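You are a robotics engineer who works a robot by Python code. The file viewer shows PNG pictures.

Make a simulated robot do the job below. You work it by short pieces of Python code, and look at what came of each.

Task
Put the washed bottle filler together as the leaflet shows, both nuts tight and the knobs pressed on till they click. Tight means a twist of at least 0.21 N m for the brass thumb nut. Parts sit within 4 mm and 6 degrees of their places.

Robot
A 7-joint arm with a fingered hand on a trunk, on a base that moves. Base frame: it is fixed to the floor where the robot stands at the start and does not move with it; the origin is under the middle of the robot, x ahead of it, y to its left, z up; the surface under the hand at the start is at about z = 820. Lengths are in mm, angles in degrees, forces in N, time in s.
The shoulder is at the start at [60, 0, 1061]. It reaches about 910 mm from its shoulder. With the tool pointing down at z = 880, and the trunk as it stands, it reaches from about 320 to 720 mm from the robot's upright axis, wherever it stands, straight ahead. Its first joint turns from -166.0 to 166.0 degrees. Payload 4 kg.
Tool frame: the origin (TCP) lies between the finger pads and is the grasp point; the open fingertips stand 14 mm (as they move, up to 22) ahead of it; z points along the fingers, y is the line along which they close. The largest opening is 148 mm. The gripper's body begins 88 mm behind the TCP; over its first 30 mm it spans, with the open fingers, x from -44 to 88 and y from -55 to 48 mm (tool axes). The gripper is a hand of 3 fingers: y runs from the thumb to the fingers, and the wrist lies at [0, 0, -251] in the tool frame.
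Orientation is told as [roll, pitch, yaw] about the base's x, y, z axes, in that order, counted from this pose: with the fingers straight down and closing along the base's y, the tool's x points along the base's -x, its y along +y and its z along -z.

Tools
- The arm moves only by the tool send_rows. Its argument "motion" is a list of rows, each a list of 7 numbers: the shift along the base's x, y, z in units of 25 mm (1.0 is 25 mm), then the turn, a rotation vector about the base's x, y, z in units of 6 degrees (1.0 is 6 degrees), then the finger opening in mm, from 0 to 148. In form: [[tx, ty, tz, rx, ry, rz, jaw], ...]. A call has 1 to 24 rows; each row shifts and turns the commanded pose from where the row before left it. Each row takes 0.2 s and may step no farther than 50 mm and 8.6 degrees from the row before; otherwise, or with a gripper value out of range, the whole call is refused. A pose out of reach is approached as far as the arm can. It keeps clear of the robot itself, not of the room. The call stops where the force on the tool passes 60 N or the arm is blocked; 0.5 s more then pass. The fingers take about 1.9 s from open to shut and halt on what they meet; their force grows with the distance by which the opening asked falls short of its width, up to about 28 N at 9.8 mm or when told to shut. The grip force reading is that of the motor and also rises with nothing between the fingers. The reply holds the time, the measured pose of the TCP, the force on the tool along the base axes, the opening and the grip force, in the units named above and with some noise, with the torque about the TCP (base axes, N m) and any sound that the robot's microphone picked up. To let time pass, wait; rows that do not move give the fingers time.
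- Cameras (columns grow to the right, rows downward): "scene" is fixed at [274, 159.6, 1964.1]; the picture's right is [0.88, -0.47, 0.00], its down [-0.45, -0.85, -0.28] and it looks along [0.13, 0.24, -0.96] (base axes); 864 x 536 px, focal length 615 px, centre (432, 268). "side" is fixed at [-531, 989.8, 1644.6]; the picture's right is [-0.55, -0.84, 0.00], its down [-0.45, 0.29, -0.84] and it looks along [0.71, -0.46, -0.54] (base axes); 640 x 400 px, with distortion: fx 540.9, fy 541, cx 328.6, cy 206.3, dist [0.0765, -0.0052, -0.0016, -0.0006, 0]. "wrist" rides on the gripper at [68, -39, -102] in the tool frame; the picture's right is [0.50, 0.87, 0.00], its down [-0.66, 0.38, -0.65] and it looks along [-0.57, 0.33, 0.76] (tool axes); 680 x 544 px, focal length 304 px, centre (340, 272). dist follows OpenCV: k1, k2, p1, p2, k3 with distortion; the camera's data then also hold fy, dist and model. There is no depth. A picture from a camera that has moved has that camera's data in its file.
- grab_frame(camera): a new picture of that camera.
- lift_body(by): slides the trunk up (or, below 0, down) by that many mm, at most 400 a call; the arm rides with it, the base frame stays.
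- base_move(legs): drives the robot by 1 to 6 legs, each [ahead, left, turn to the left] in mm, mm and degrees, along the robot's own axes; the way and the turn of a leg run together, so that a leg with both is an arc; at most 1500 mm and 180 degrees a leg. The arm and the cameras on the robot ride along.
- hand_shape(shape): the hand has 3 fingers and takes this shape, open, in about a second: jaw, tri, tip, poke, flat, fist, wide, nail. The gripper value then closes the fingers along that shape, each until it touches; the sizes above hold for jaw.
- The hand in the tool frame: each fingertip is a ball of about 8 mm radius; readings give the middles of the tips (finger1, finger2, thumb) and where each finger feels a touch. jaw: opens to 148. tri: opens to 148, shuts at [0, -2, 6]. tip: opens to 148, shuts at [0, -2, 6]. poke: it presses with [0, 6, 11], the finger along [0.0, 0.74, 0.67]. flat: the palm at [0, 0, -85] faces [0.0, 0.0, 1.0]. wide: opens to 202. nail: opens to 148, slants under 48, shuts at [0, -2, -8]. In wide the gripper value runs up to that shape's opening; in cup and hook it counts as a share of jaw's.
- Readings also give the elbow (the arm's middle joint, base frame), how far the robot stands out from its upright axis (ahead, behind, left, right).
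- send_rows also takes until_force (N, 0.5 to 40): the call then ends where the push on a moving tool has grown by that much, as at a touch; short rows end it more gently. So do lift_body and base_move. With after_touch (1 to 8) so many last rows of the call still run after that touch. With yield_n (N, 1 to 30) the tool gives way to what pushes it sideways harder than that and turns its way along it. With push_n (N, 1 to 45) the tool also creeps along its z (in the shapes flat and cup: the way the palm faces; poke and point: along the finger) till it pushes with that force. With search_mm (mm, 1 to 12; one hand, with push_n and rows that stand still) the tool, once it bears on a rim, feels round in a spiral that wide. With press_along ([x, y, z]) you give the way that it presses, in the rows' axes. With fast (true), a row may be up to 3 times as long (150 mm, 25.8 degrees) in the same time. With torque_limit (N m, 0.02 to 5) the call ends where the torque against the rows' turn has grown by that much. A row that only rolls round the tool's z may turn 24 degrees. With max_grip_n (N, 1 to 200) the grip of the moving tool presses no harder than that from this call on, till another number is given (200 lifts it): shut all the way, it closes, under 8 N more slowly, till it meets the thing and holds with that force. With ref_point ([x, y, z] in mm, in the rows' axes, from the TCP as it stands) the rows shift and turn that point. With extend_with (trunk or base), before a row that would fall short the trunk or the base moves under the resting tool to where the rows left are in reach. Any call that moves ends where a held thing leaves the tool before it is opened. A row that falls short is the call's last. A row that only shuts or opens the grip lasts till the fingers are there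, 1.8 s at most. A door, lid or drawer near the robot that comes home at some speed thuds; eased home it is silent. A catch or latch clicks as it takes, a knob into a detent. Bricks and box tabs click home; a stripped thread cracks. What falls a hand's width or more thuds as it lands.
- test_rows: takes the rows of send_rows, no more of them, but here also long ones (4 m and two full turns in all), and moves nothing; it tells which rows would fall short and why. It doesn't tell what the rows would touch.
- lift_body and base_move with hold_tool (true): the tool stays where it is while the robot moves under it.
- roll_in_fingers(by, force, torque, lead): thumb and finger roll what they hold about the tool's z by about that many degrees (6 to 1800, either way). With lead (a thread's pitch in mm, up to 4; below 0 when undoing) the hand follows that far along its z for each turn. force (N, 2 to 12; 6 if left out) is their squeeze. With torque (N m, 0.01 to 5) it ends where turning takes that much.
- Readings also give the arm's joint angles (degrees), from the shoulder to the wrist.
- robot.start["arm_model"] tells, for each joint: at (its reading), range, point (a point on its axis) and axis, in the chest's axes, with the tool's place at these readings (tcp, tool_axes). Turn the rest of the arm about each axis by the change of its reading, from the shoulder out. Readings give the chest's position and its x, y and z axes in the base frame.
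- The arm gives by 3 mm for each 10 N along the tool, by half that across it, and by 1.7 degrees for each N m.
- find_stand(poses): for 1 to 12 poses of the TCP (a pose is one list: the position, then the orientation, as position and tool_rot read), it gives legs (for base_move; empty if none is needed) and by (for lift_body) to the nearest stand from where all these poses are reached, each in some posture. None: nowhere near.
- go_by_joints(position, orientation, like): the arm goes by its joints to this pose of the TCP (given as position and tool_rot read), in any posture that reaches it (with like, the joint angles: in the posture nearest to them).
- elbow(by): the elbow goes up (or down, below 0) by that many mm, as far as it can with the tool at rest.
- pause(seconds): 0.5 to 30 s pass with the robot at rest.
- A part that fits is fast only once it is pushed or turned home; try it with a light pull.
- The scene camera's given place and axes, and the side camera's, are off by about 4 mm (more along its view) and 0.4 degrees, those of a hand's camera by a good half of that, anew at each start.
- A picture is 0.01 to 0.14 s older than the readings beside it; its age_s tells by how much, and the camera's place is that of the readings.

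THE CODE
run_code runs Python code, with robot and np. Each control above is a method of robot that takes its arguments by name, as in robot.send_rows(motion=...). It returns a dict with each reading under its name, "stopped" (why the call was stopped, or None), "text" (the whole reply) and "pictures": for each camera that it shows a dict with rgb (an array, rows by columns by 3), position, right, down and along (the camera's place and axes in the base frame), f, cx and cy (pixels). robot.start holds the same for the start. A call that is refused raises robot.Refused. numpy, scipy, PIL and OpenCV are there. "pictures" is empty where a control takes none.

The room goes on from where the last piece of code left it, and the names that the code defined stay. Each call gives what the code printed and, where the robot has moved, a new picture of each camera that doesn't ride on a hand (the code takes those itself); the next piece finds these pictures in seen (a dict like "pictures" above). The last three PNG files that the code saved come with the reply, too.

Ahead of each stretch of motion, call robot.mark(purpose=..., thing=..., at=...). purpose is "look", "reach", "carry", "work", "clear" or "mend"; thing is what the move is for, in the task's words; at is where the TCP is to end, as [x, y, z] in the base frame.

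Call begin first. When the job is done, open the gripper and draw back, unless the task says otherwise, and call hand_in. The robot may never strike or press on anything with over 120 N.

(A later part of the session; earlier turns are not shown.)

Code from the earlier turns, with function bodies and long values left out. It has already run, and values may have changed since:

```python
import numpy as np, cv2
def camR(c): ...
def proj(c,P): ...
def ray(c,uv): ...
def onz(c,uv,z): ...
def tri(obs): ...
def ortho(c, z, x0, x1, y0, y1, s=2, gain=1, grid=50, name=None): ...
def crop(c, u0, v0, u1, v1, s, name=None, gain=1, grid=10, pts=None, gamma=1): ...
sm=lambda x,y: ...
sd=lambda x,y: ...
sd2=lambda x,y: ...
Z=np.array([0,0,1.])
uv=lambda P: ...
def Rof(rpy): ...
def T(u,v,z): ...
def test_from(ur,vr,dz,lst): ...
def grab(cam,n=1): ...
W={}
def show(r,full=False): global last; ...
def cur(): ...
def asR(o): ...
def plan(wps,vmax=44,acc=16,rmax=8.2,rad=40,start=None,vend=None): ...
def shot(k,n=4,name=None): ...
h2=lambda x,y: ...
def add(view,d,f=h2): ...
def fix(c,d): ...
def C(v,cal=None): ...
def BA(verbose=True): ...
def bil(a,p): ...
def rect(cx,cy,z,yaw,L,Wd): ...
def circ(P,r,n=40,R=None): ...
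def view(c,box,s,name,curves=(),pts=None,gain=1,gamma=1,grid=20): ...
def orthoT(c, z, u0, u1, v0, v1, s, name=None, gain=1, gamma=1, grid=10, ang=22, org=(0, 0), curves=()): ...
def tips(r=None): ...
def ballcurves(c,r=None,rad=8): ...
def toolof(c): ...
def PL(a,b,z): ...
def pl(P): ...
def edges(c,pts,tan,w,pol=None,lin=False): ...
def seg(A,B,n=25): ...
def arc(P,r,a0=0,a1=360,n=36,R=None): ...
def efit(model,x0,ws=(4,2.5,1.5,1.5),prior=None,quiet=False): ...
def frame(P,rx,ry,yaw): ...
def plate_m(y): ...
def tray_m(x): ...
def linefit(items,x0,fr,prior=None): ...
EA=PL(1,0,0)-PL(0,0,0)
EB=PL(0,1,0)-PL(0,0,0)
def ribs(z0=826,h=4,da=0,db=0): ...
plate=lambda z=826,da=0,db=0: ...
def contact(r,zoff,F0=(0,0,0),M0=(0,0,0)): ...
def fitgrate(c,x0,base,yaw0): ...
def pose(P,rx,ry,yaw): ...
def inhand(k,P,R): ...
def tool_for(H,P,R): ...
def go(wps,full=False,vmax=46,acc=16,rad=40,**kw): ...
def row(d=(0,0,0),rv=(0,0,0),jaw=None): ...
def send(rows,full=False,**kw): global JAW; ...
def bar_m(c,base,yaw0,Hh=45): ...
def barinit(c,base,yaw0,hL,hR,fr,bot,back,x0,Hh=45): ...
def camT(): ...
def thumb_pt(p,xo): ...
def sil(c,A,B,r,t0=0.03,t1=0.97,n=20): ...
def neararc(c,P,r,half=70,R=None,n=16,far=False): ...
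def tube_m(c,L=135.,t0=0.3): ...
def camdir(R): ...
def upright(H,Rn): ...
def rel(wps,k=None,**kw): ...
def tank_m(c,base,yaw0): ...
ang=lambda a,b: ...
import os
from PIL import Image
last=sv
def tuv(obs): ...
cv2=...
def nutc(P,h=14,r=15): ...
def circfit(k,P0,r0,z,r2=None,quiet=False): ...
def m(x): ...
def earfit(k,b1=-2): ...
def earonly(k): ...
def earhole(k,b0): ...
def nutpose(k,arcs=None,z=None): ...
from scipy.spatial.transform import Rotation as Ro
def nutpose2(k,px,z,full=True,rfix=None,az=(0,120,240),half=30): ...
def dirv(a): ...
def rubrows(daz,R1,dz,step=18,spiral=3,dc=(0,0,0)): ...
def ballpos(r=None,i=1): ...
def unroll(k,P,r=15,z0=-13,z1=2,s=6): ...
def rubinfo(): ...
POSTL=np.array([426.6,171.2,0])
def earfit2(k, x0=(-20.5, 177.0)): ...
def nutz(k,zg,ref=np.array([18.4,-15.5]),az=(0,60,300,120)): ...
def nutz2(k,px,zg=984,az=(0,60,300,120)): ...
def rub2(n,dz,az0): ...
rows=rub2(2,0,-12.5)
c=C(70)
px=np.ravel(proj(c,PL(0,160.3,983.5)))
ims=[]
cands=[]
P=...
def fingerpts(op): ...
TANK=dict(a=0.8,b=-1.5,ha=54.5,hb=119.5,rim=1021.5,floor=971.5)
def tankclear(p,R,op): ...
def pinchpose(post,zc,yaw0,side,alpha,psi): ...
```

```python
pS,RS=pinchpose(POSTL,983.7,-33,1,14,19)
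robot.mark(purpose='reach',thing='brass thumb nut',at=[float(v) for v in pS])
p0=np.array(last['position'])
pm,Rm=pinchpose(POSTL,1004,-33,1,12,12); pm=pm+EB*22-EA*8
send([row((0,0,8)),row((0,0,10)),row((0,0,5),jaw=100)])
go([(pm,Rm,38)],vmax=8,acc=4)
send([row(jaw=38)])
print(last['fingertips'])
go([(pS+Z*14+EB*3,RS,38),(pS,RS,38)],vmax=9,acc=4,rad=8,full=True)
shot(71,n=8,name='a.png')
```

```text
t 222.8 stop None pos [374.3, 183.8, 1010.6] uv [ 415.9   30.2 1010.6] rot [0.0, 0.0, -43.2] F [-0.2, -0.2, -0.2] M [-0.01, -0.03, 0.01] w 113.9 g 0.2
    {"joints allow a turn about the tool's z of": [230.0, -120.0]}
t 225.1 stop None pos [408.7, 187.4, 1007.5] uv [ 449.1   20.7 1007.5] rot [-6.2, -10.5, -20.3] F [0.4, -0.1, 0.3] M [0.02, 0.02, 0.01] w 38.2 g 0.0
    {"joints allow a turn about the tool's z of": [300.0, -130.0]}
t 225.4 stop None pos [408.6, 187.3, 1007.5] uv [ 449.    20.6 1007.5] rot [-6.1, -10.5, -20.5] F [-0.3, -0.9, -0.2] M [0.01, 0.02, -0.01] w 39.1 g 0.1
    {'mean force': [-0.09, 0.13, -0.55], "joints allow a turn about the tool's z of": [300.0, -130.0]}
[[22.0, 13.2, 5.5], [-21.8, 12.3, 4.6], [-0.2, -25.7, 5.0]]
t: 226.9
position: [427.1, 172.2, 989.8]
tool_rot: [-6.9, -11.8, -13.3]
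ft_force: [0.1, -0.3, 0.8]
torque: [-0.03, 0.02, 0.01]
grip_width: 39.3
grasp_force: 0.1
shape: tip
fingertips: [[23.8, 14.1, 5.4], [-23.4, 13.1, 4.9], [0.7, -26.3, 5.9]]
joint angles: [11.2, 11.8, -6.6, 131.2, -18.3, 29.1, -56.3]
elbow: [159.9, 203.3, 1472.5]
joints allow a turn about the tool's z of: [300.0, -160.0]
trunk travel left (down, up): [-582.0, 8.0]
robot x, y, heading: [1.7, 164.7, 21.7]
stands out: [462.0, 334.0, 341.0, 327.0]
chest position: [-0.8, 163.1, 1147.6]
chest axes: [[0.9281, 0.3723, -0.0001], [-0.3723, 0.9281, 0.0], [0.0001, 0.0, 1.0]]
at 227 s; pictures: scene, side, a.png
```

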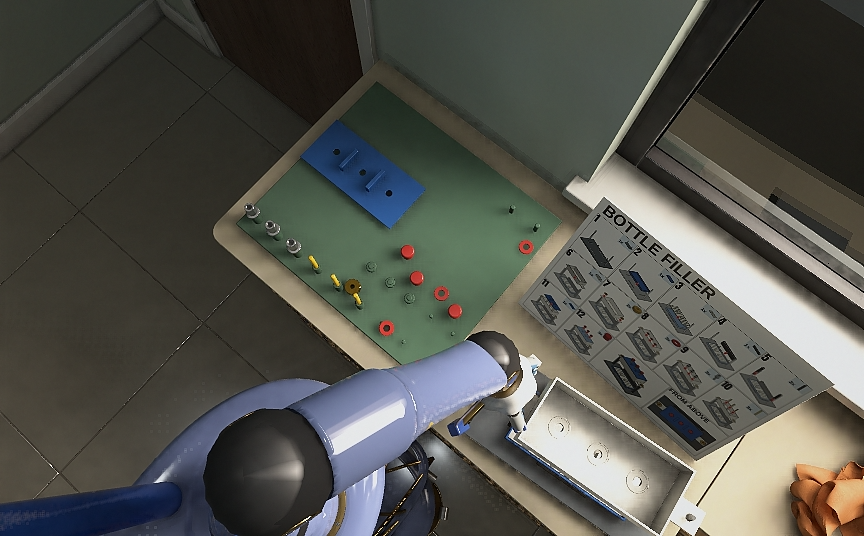

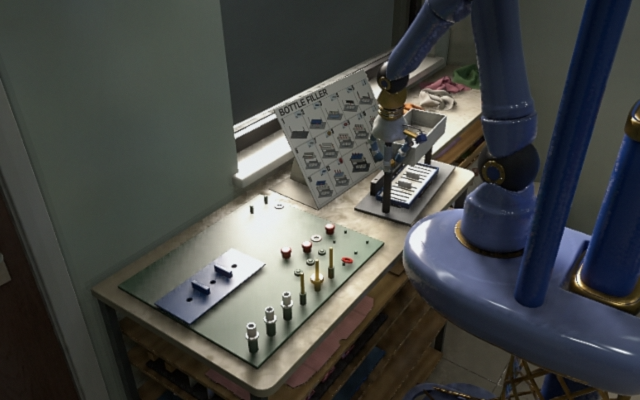

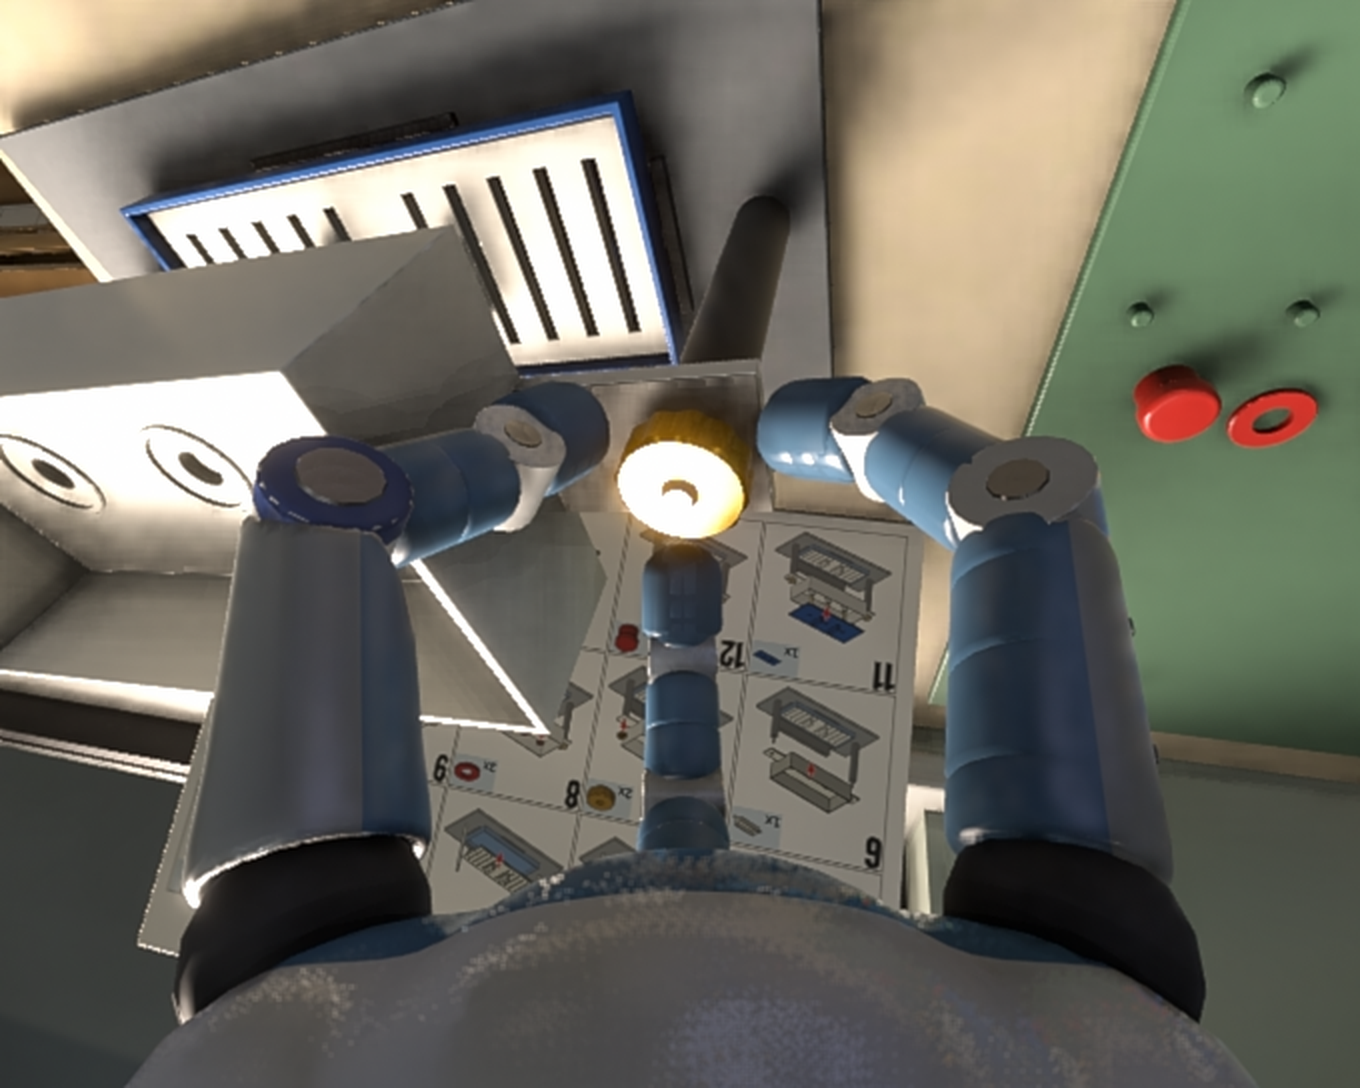

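```python
c=C(71); p,Rt=toolof(W[71]); print(p)
for z in (981,984.7):
    P,x=nutpose2(71,(341.5,246),z,az=(0,60,120,240,300),half=28)
for k,z in ((47,839),(48,None),(57,None)):
    pp,_=toolof(W[k]); P,x=nutpose2(k,(342,252),z or pp[2]-5.3,az=(0,120,240),half=28)
def m(x): return [(c,seg(PL(x[0],135,962),PL(x[0],172,962)))]
print(efit(m,[-18.]))
view(c,(280,170,410,300),7,'b.png',curves=[circ(PL(0,160,984.7),14.1)]+ballcurves(c))
```

```text
[425.28839519 171.7486576  990.26199125]
fit [ 4.2909e+02  1.6975e+02 -5.4000e-01 -3.7000e-01  1.4520e+01] inl 70/70 med 0.09
71 pl [  2.17 157.56 981.  ] tool [-2.17  0.14  9.97] r 14.52
fit [ 4.2550e+02  1.6959e+02 -5.2000e-01 -3.8000e-01  1.3980e+01] inl 70/70 med 0.09
71 pl [ -1.1  159.04 984.7 ] tool [ 0.45 -1.37  5.8 ] r 13.98
fit [352.13 488.55   0.89  -0.55  14.29] inl 42/42 med 0.09
47 pl [ 78.34 476.55 839.  ] tool [-1.73  1.33  5.32] r 14.29
fit [436.14 170.93   0.87  -0.45  14.3 ] inl 42/42 med 0.09
48 pl [   8.99  155.41 1025.46] tool [-1.7   1.22  5.29] r 14.3
fit [424.9  168.26   2.57  -3.53  14.24] inl 42/42 med 0.06
57 pl [ -2.23 158.13 999.94] tool [-1.64 -0.47  5.29] r 14.24
fit [-19.38] inl 23/25 med 0.28
[-19.3811762]
at 227 s; pictures: b.png
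```

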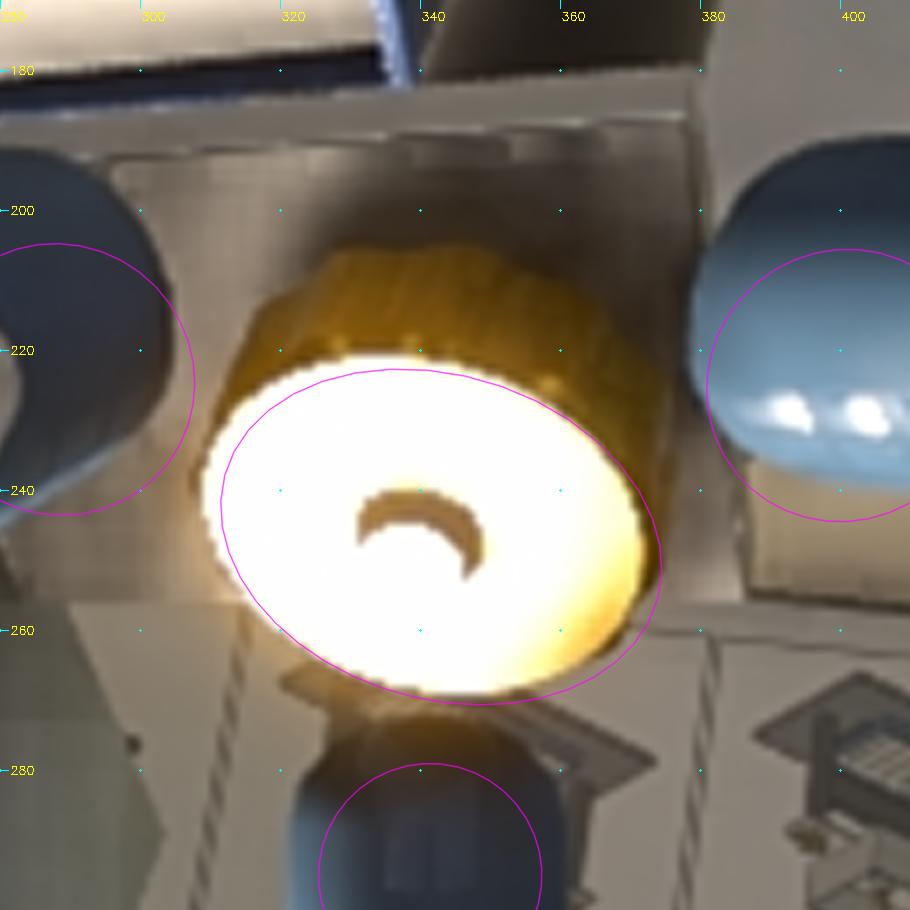

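```python
robot.mark(purpose='work',thing='brass thumb nut',at=[float(v) for v in pS])
send([row((-1.7,-0.6,-1.0),jaw=30),row(jaw=14)],full=True)
def refp(): return [float(v) for v in Rof(last['tool_rot'])@np.array([0,0,5.0])]
send([row(rv=(0,0,-4.2))]*10+[row(),row()],torque_limit=0.28,ref_point=refp(),full=True)
shot(72,n=6); view(C(72),(270,170,420,310),6,'b.png')
```

```text
t: 228.0
position: [423.2, 170.7, 989.2]
tool_rot: [-6.7, -11.7, -13.3]
ft_force: [1.1, 2.3, 1.4]
torque: [0.1, 0.13, -0.02]
grip_width: 26.4
grasp_force: 9.9
shape: tip
fingertips: [[20.5, 12.0, 6.0], [-18.5, 10.4, 6.4], [0.1, -19.5, 6.3]]
touch: [[19.9, 8.5, 14.2], [-13.9, 7.0, 5.7], [0.0, -15.2, 5.1]]
joint angles: [11.3, 11.7, -6.5, 131.5, -18.1, 28.9, -56.6]
elbow: [158.2, 201.8, 1468.4]
joints allow a turn about the tool's z of: [310.0, -160.0]
trunk travel left (down, up): [-582.0, 8.0]
robot x, y, heading: [1.7, 164.7, 21.7]
stands out: [456.0, 334.0, 341.0, 327.0]
chest position: [-1.0, 163.3, 1147.6]
chest axes: [[0.9281, 0.3723, 0.0], [-0.3723, 0.9281, -0.0002], [-0.0001, 0.0002, 1.0]]
t: 230.0
position: [425.3, 172.2, 988.5]
tool_rot: [-6.9, -10.8, -39.3]
ft_force: [-0.2, -0.1, 1.0]
torque: [0.19, 0.23, 0.3]
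grip_width: 25.5
grasp_force: 26.2
shape: tip
fingertips: [[19.6, 5.7, 4.8], [-15.7, 12.1, 4.6], [0.3, -18.3, 4.9]]
touch: [[15.8, 9.0, 13.5], [-13.4, 9.6, 4.9], [0.5, -13.6, 5.5]]
joint angles: [5.9, 15.4, -10.7, 126.1, -16.2, 37.2, -31.5]
elbow: [178.1, 215.1, 1460.6]
joints allow a turn about the tool's z of: [280.0, -180.0]
trunk travel left (down, up): [-582.0, 8.0]
robot x, y, heading: [1.7, 164.7, 21.7]
stands out: [456.0, 334.0, 341.0, 327.0]
chest position: [-0.9, 163.1, 1147.5]
chest axes: [[0.9281, 0.3722, 0.0], [-0.3722, 0.9281, 0.0], [0.0, 0.0001, 1.0]]
stopped in row 8: the torque grew by the amount asked; the commanded pose is now the measured one
at 230 s; pictures: scene, side, b.png
```

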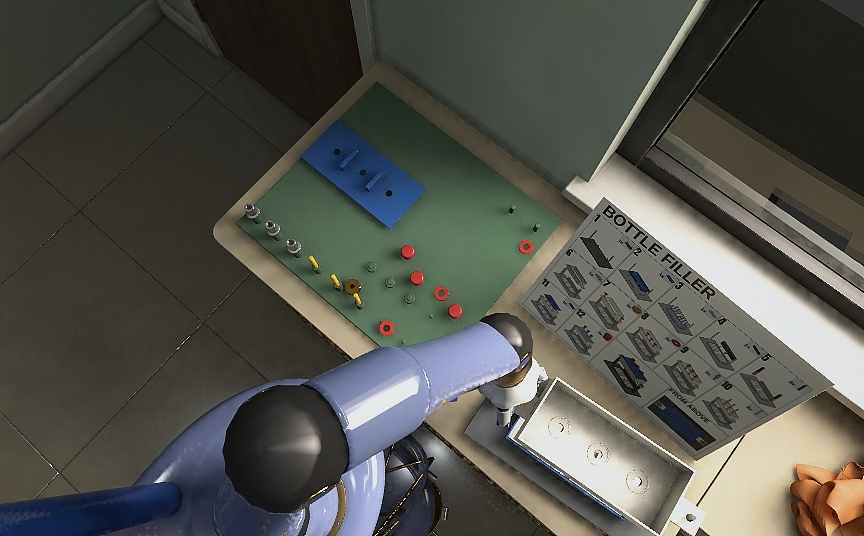

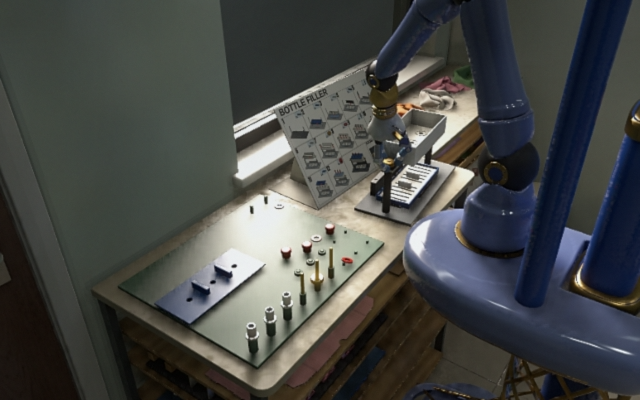

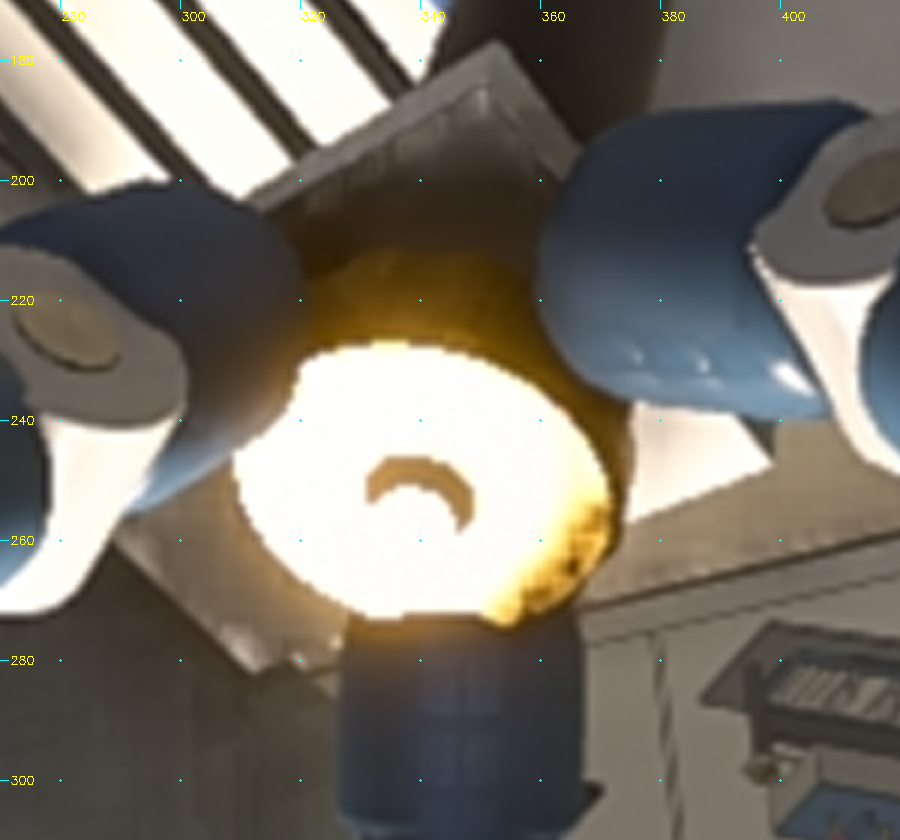

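```python
POSTL=np.array([425.4,171.0,0])
def nutstroke(post,yaw0,side,al=9,a0=13,a1=-18,zc=984.5,lim=0.3,step=3.1,op=36):
    pS,RS=pinchpose(post,zc,yaw0,side,al,a0)
    send([row(jaw=op)])
    go([(pS,RS,op)],vmax=9,acc=5)
    send([row(jaw=12)]); print('   touch',last.get('touch'))
    n=int(round((a0-a1)/step))
    send([row(rv=(0,0,-(a0-a1)/n))]*n+[row(),row()],torque_limit=lim,ref_point=refp()); print('   tips',last['fingertips'])
nutstroke(POSTL,-33,1)
shot(73,n=6); view(C(73),(270,170,420,310),6,'b.png')
```

```text
t 231.4 stop None pos [425.5, 172.1, 988.5] uv [4.590e+02 2.000e-01 9.885e+02] rot [-7.0, -11.3, -40.0] F [0.2, -0.4, 0.5] M [-0.01, 0.01, -0.03] w 35.5 g 0.0
    {'mean force': [0.07, -0.25, 0.42], "joints allow a turn about the tool's z of": [280.0, -180.0]}
t 232.5 stop None pos [424.1, 170.3, 989.8] uv [457.   -1.  989.8] rot [-4.8, -7.9, -19.5] F [-0.8, -0.5, 0.2] M [0.0, 0.01, -0.02] w 36.0 g 0.1
    {"joints allow a turn about the tool's z of": [300.0, -160.0]}
t 233.7 stop None pos [424.3, 170.9, 987.8] uv [ 4.574e+02 -5.000e-01  9.878e+02] rot [-4.6, -7.6, -19.9] F [0.1, 0.8, 1.0] M [0.25, 0.14, -0.14] w 28.5 g 28.0
    {'mean force': [0.21, 0.81, 0.68], 'touch': [[19.5, 5.6, 14.4], [-15.6, 8.3, 4.4], [-0.7, -13.9, 5.3]], "joints allow a turn about the tool's z of": [300.0, -160.0]}
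   touch [[19.5, 5.6, 14.4], [-15.6, 8.3, 4.4], [-0.7, -13.9, 5.3]]
t 236.0 stop stopped in row 7: the torque grew by the amount asked; the commanded pose is now the measured one pos [424.8, 170.8, 988.4] uv [ 4.579e+02 -8.000e-01  9.884e+02] rot [-4.6, -7.3, -38.6] F [-1.2, -1.2, 1.2] M [0.16, 0.16, 0.36] w 28.5 g 28.4
    {'touch': [[15.7, 7.8, 11.3], [-12.2, 10.1, 3.1], [0.1, -14.3, 4.0]], "joints allow a turn about the tool's z of": [280.0, -180.0], 'stopped in row 7': 'the torque grew by the amount asked; the commanded pose is now the measured one'}
   tips [[18.8, 6.1, 4.7], [-15.6, 13.0, 4.9], [0.4, -17.7, 4.1]]
at 236 s; pictures: scene, side, b.png
```

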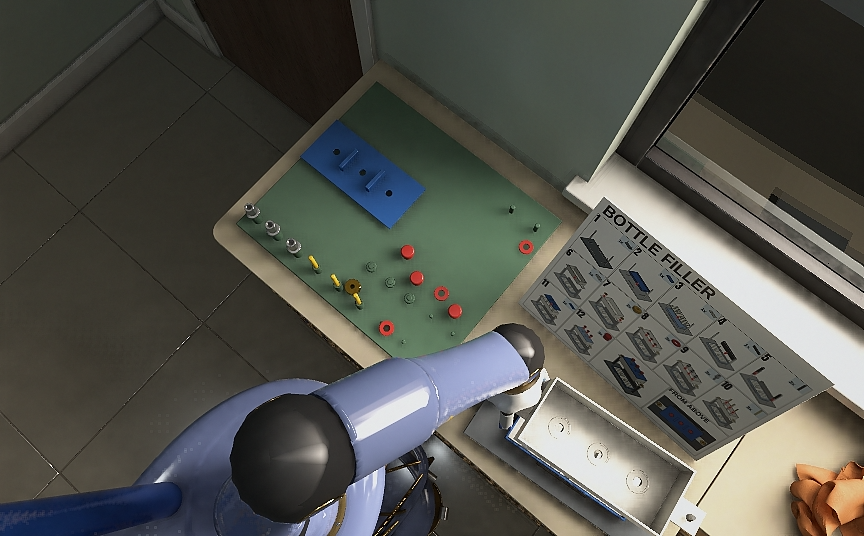

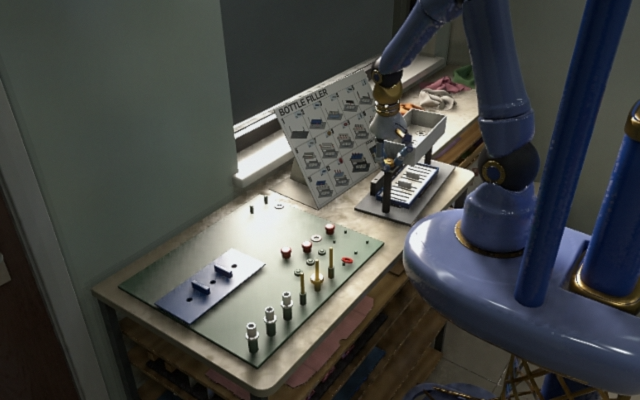

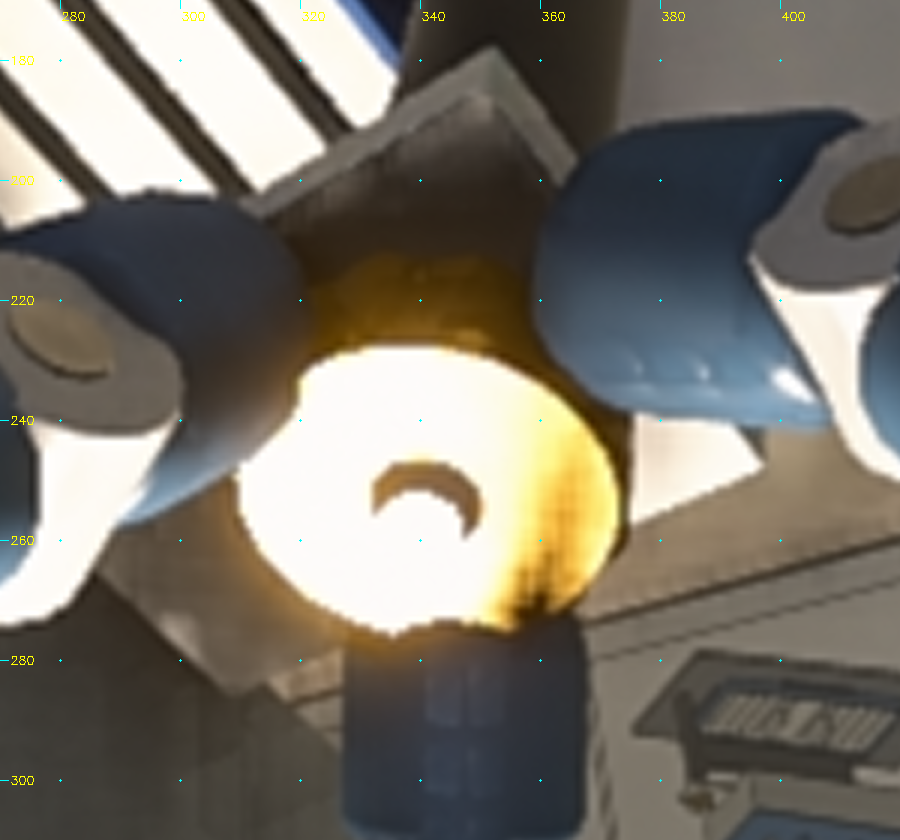

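```python
print(tankclear(*pinchpose(POSTL,985.8,-33,1,4,9),36),tankclear(*pinchpose(POSTL,985.8,-33,1,4,-14),27))
nutstroke(POSTL,-33,1,al=4,a0=9,a1=-14,zc=985.8,lim=0.32,step=2.3)
shot(74,n=6); view(C(74),(270,170,420,310),6,'b.png')
```

```text
2.5728090611704513 1.0896872860775701
t 237.3 stop None pos [424.8, 170.9, 988.3] uv [ 4.579e+02 -7.000e-01  9.883e+02] rot [-4.8, -7.8, -39.2] F [-0.5, 0.0, 0.0] M [-0.01, 0.01, 0.02] w 36.6 g 0.2
    {'mean force': [0.3, -0.51, 0.52], "joints allow a turn about the tool's z of": [280.0, -180.0]}
t 238.5 stop None pos [425.6, 172.4, 991.1] uv [4.592e+02 4.000e-01 9.911e+02] rot [-1.8, -3.3, -23.8] F [-0.3, -0.8, 0.5] M [-0.02, 0.03, 0.0] w 35.6 g 0.2
    {"joints allow a turn about the tool's z of": [300.0, -160.0]}
t 240.1 stop None pos [426.1, 171.8, 990.6] uv [ 4.594e+02 -3.000e-01  9.906e+02] rot [-1.7, -3.3, -23.8] F [2.0, -1.8, -0.5] M [-0.05, -0.02, -0.02] w 28.6 g 19.8
    {'mean force': [0.11, 0.37, 0.0], 'touch': [[11.7, 6.6, 5.0], [-13.0, 7.0, 5.5], [-1.2, -16.3, 5.7]], "joints allow a turn about the tool's z of": [300.0, -160.0]}
   touch [[11.7, 6.6, 5.0], [-13.0, 7.0, 5.5], [-1.2, -16.3, 5.7]]
t 244.3 stop None pos [427.1, 171.4, 990.5] uv [460.2  -1.1 990.5] rot [-1.8, -3.2, -46.2] F [2.5, 0.2, 0.5] M [0.03, 0.0, 0.25] w 28.0 g 27.7
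    {'mean force': [3.39, 0.52, 0.06], 'touch': [[12.7, 6.3, 4.5], [-12.6, 8.0, 4.7], [0.0, -14.7, 4.0]], "joints allow a turn about the tool's z of": [270.0, -190.0]}
   tips [[15.4, 9.3, 3.5], [-17.3, 10.0, 5.0], [-0.5, -18.3, 5.0]]
at 244 s; pictures: scene, side, b.png
```

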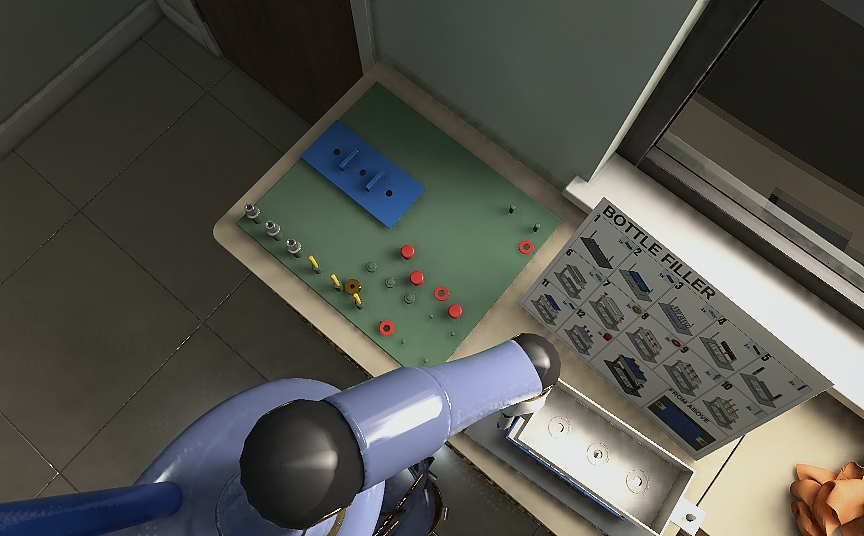

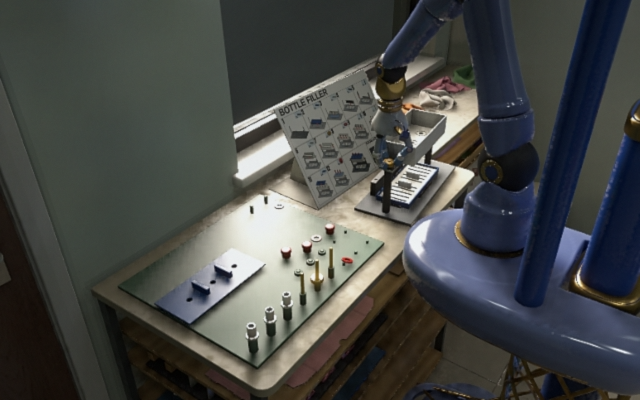

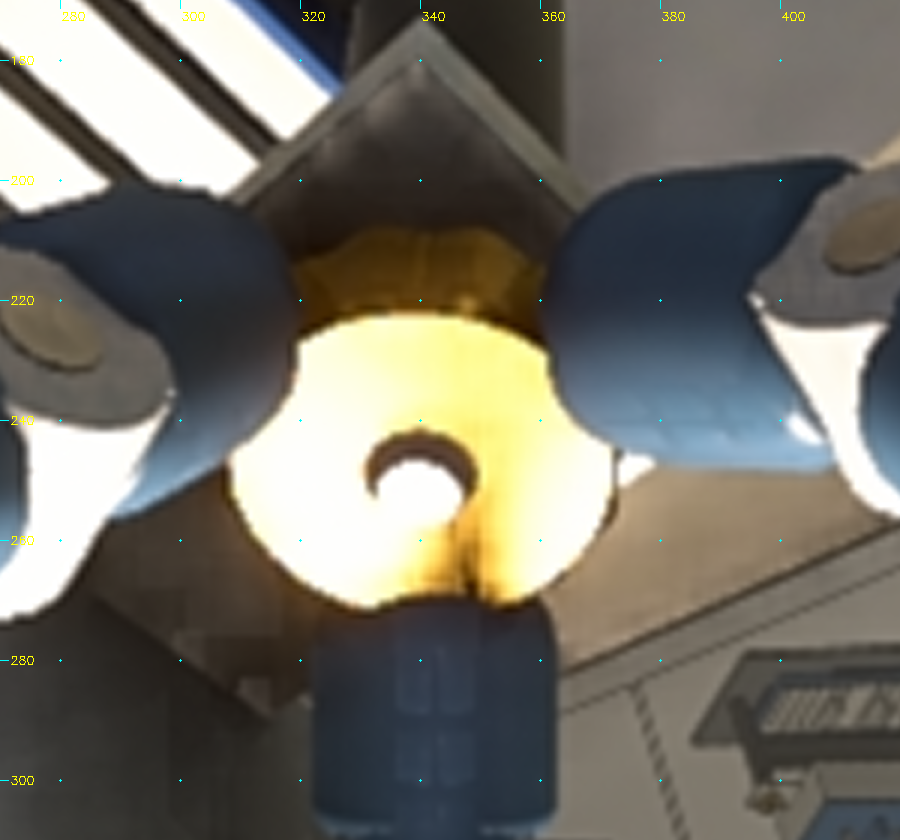

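```python
nutstroke(POSTL,-33,1,al=4,a0=9,a1=-14,zc=985.5,lim=0.31,step=2.9)
shot(75,n=6); view(C(75),(270,170,420,310),6,'b.png')
ims=[]
for k in (71,72,73,74,75):
    P,x=nutpose2(k,(341,249),984.7,az=(0,120,240),half=25); ims.append(unroll(k,P))
Image.fromarray(np.vstack(ims)).save('a.png')
```

```text
t 245.9 stop None pos [425.3, 172.4, 991.8] uv [4.589e+02 5.000e-01 9.918e+02] rot [-1.8, -3.3, -46.8] F [0.5, -0.4, -0.4] M [0.0, 0.03, 0.0] w 35.5 g 0.0
    {'mean force': [1.27, 0.12, -1.25], "joints allow a turn about the tool's z of": [270.0, -190.0]}
t 247.4 stop None pos [425.1, 169.7, 990.3] uv [457.7  -1.9 990.3] rot [-2.2, -3.4, -24.2] F [-0.1, 0.9, -0.5] M [0.02, 0.02, 0.0] w 35.8 g 0.1
    {'touch': [None, [-14.7, 7.0, 4.8], None], "joints allow a turn about the tool's z of": [300.0, -160.0]}
t 249.2 stop None pos [425.1, 170.6, 987.7] uv [458.1  -1.1 987.7] rot [-2.1, -3.4, -24.2] F [3.0, 0.1, -1.4] M [0.07, -0.02, 0.06] w 30.4 g 27.9
    {'mean force': [1.43, 0.03, -0.26], 'touch': [[11.8, 6.6, 4.1], [-14.4, 7.7, 4.6], [1.0, -14.0, 2.7]], "joints allow a turn about the tool's z of": [300.0, -160.0]}
   touch [[11.8, 6.6, 4.1], [-14.4, 7.7, 4.6], [1.0, -14.0, 2.7]]
t 252.2 stop None pos [424.3, 171.3, 989.2] uv [ 4.576e+02 -1.000e-01  9.892e+02] rot [-2.1, -3.5, -46.3] F [0.3, 4.1, -0.2] M [0.02, -0.02, 0.28] w 30.3 g 28.2
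    {'mean force': [-0.24, 3.46, -0.21], 'touch': [[12.5, 6.4, 4.0], [-13.5, 8.8, 4.8], [-0.6, -14.0, 3.4]], "joints allow a turn about the tool's z of": [270.0, -190.0]}
   tips [[15.7, 7.0, 4.1], [-16.9, 11.4, 5.0], [-0.7, -19.1, 4.2]]
fit [ 4.2549e+02  1.6962e+02 -3.3000e-01 -8.6000e-01  1.3900e+01] inl 42/42 med 0.08
71 pl [ -1.09 159.08 984.7 ] tool [ 0.46 -1.33  5.79] r 13.9
fit [423.6  170.54  -5.15  -8.72  14.47] inl 28/42 med 0.15
72 pl [ -2.36 160.75 984.7 ] tool [ 0.91 -0.91  4.05] r 14.47
fit [424.12 170.1   -1.    -4.55  14.12] inl 29/42 med 0.09
73 pl [ -2.09 160.13 984.7 ] tool [-0.26 -0.49  3.2 ] r 14.12
fit [ 4.2457e+02  1.6978e+02 -1.6000e-01 -4.2000e-01  1.4000e+01] inl 42/42 med 0.06
74 pl [ -1.84 159.64 984.7 ] tool [-0.57 -0.77  5.42] r 14.0
fit [ 4.2564e+02  1.6971e+02 -3.7000e-01 -6.2000e-01  1.4110e+01] inl 42/42 med 0.08
75 pl [-9.2000e-01  1.5909e+02  9.8470e+02] tool [-2.67  0.57  5.31] r 14.11
at 252 s; pictures: scene, side, b.png, a.png
```

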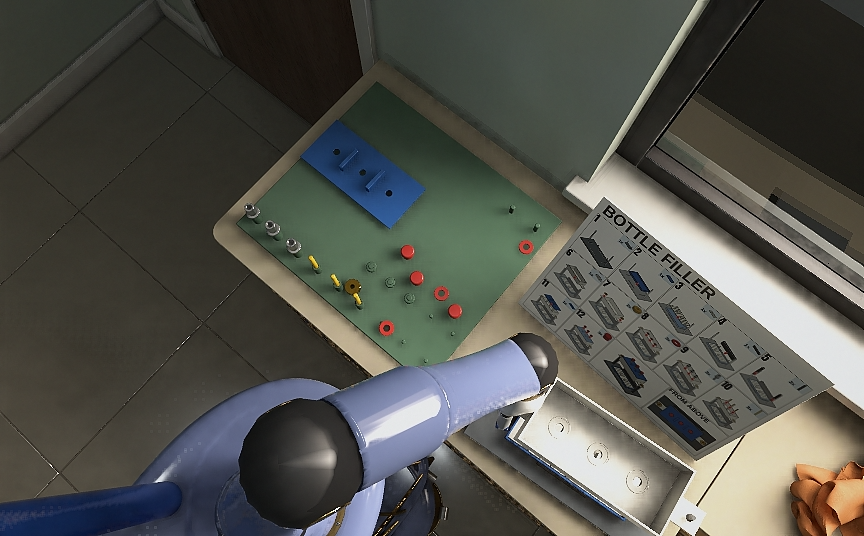

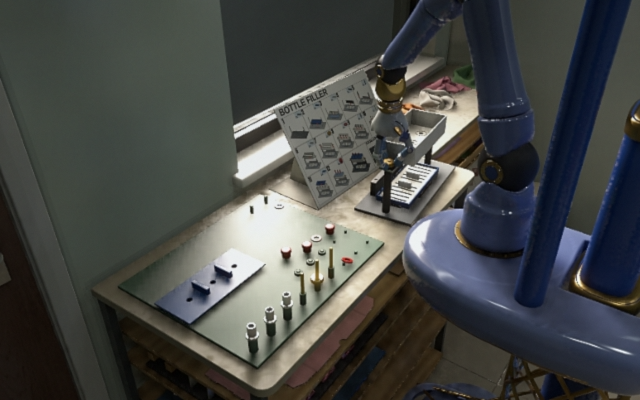

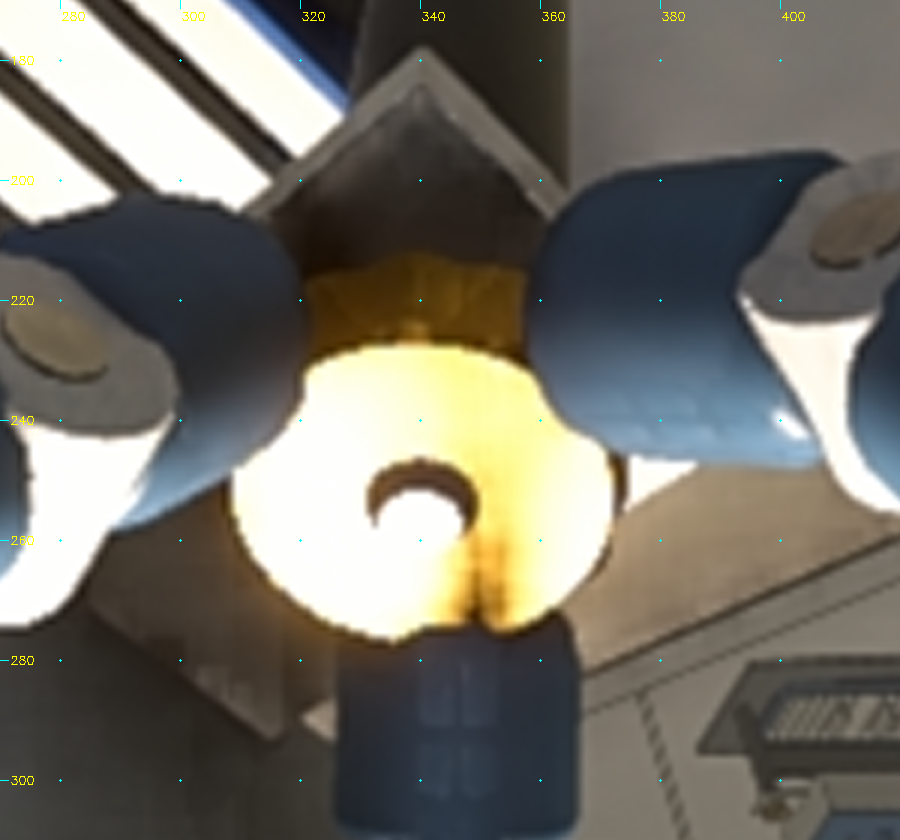

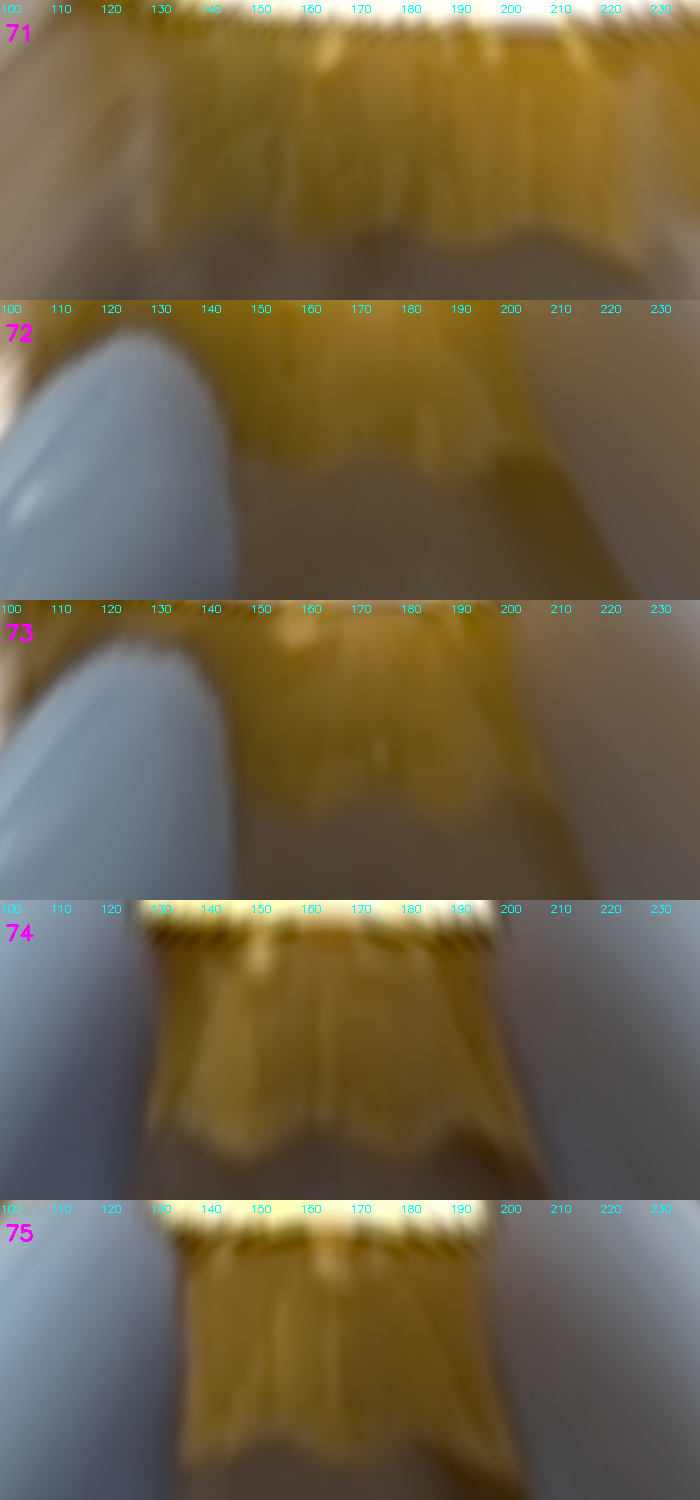

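```python
POSTL=np.array([425.7,171.2,0])
nutstroke(POSTL,-33,1,al=4,a0=9,a1=-14,zc=985.5,lim=0.36,step=3.9)
shot(76,n=6)
P,x=nutpose2(76,(341,251),984.7,az=(0,120,240),half=25)
Image.fromarray(np.vstack([ims[-1],unroll(76,P)])).save('a.png')
```

```text
t 254.2 stop None pos [421.7, 171.6, 988.3] uv [455.3   1.1 988.3] rot [-2.0, -3.6, -46.5] F [-5.1, -1.2, -0.3] M [-0.01, -0.04, 0.03] w 34.9 g 0.0
    {'mean force': [-8.67, 0.36, -0.12], 'touch': [[10.4, 9.6, 4.0], [-11.1, -10.4, 3.8], [-0.9, -12.8, 2.3]], "joints allow a turn about the tool's z of": [270.0, -190.0]}
t 255.5 stop None pos [428.0, 172.5, 992.4] uv [ 4.615e+02 -4.000e-01  9.924e+02] rot [-2.5, -3.8, -24.6] F [-3.7, 1.4, 2.1] M [-0.03, 0.05, -0.04] w 34.5 g 0.0
    {'touch': [[11.8, 9.6, 5.8], None, [-1.0, -14.6, 8.6]], "joints allow a turn about the tool's z of": [300.0, -160.0]}
t 256.2 stop None pos [429.5, 168.4, 996.9] uv [461.3  -4.8 996.9] rot [-2.3, -4.1, -24.7] F [1.4, -3.5, 11.9] M [-0.04, -0.11, -0.04] w 32.4 g 14.8
    {'mean force': [-1.07, -0.9, 7.58], 'touch': [None, [-7.0, 0.6, 10.8], None], "joints allow a turn about the tool's z of": [300.0, -160.0]}
   touch [None, [-7.0, 0.6, 10.8], None]
t 259.0 stop None pos [430.1, 170.9, 997.2] uv [462.8  -2.7 997.2] rot [-2.1, -3.2, -47.1] F [-0.2, -1.9, 10.7] M [0.11, 0.15, 0.18] w 26.5 g 28.0
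    {'mean force': [-0.21, -0.54, 10.47], 'touch': [[16.0, 5.7, 11.1], [-1.3, 0.0, 7.9], [0.9, -15.7, 11.5]], "joints allow a turn about the tool's z of": [270.0, -190.0]}
   tips [[19.0, 5.4, 3.5], [-3.4, 1.4, 0.1], [-0.8, -15.5, 1.8]]
fit [433.97 165.24  16.24 -27.74  13.91] inl 12/42 med 0.41
76 pl [  4.48 151.33 984.7 ] tool [-7.58  1.23 13.24] r 13.91
at 259 s; pictures: scene, side, a.png
```

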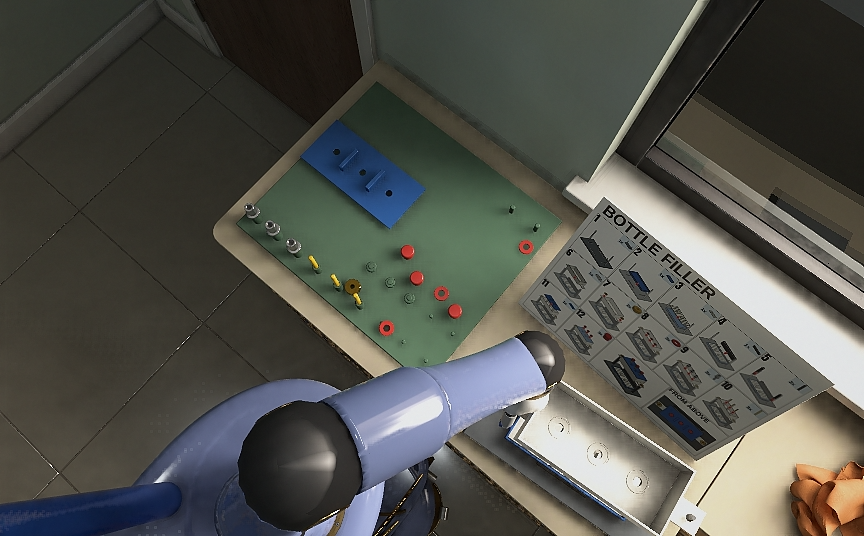

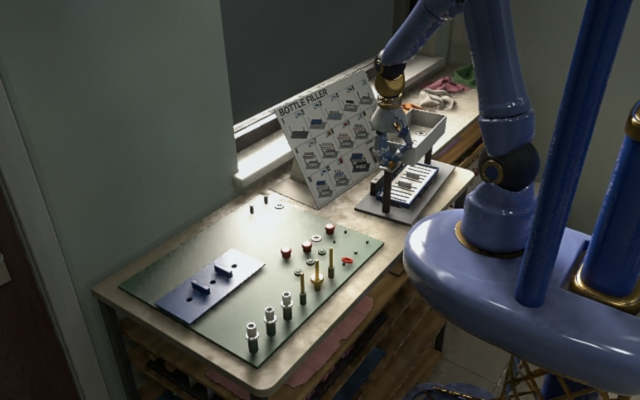

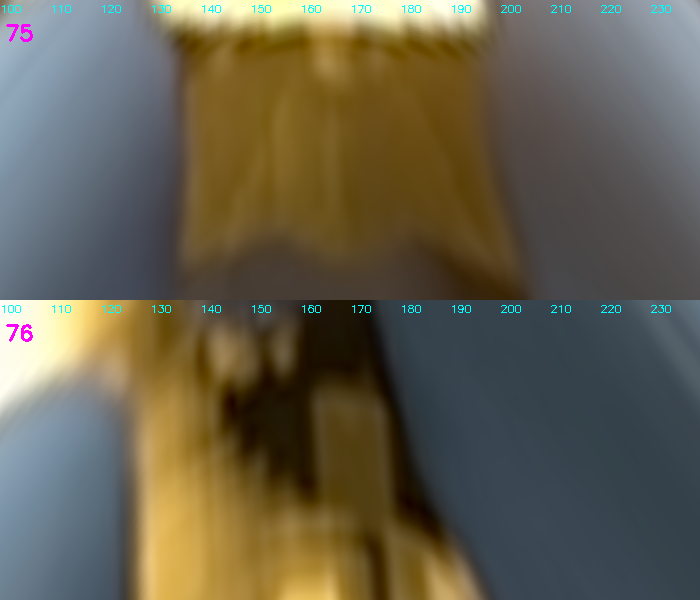

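```python
robot.mark(purpose='mend',thing='brass thumb nut',at=[float(v) for v in last['position']])
send([row((0,0,4),jaw=30),row((0,0,4),jaw=42),row(),row(),row(jaw=42)],full=True)
grab('wrist',2); shot(77,n=8)
px=np.ravel(proj(C(77),np.r_[POSTL[:2],984.7]))
P,x=nutpose2(77,px,984.7,az=(0,60,120,240,300),half=25)
Image.fromarray(np.vstack([ims[-2],ims[-1],unroll(77,P)])).save('a.png')
view(C(77),(270,160,420,310),6,'b.png')
```

```text
t: 260.1
position: [427.5, 171.5, 1001.3]
tool_rot: [-2.3, -3.6, -47.1]
ft_force: [-2.3, 1.6, 1.1]
mean force: [-0.55, 0.61, 0.21]
torque: [0.0, -0.06, 0.05]
grip_width: 42.1
grasp_force: 0.0
shape: tip
fingertips: [[24.3, 14.4, 5.9], [-24.4, 14.5, 5.4], [-0.5, -29.3, 6.4]]
touch: [-, [-48.6, 22.0, -17.7], -]
joint angles: [14.5, 15.1, -7.7, 121.9, -3.2, 42.4, -40.5]
elbow: [177.8, 196.8, 1462.4]
joints allow a turn about the tool's z of: [270.0, -140.0]
trunk travel left (down, up): [-582.0, 8.0]
robot x, y, heading: [1.7, 164.7, 21.7]
stands out: [460.0, 334.0, 341.0, 327.0]
chest position: [0.6, 164.7, 1146.5]
chest axes: [[0.9281, 0.3724, 0.0], [-0.3724, 0.9281, -0.0001], [0.0, 0.0001, 1.0]]
fit [ 4.2512e+02  1.6979e+02 -4.3000e-01  2.7000e-01  1.4060e+01] inl 69/70 med 0.06
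77 pl [ -1.34 159.4  984.7 ] tool [ 1.93 -1.62 17.34] r 14.06
at 260 s; pictures: scene, side, a.png, b.png
```

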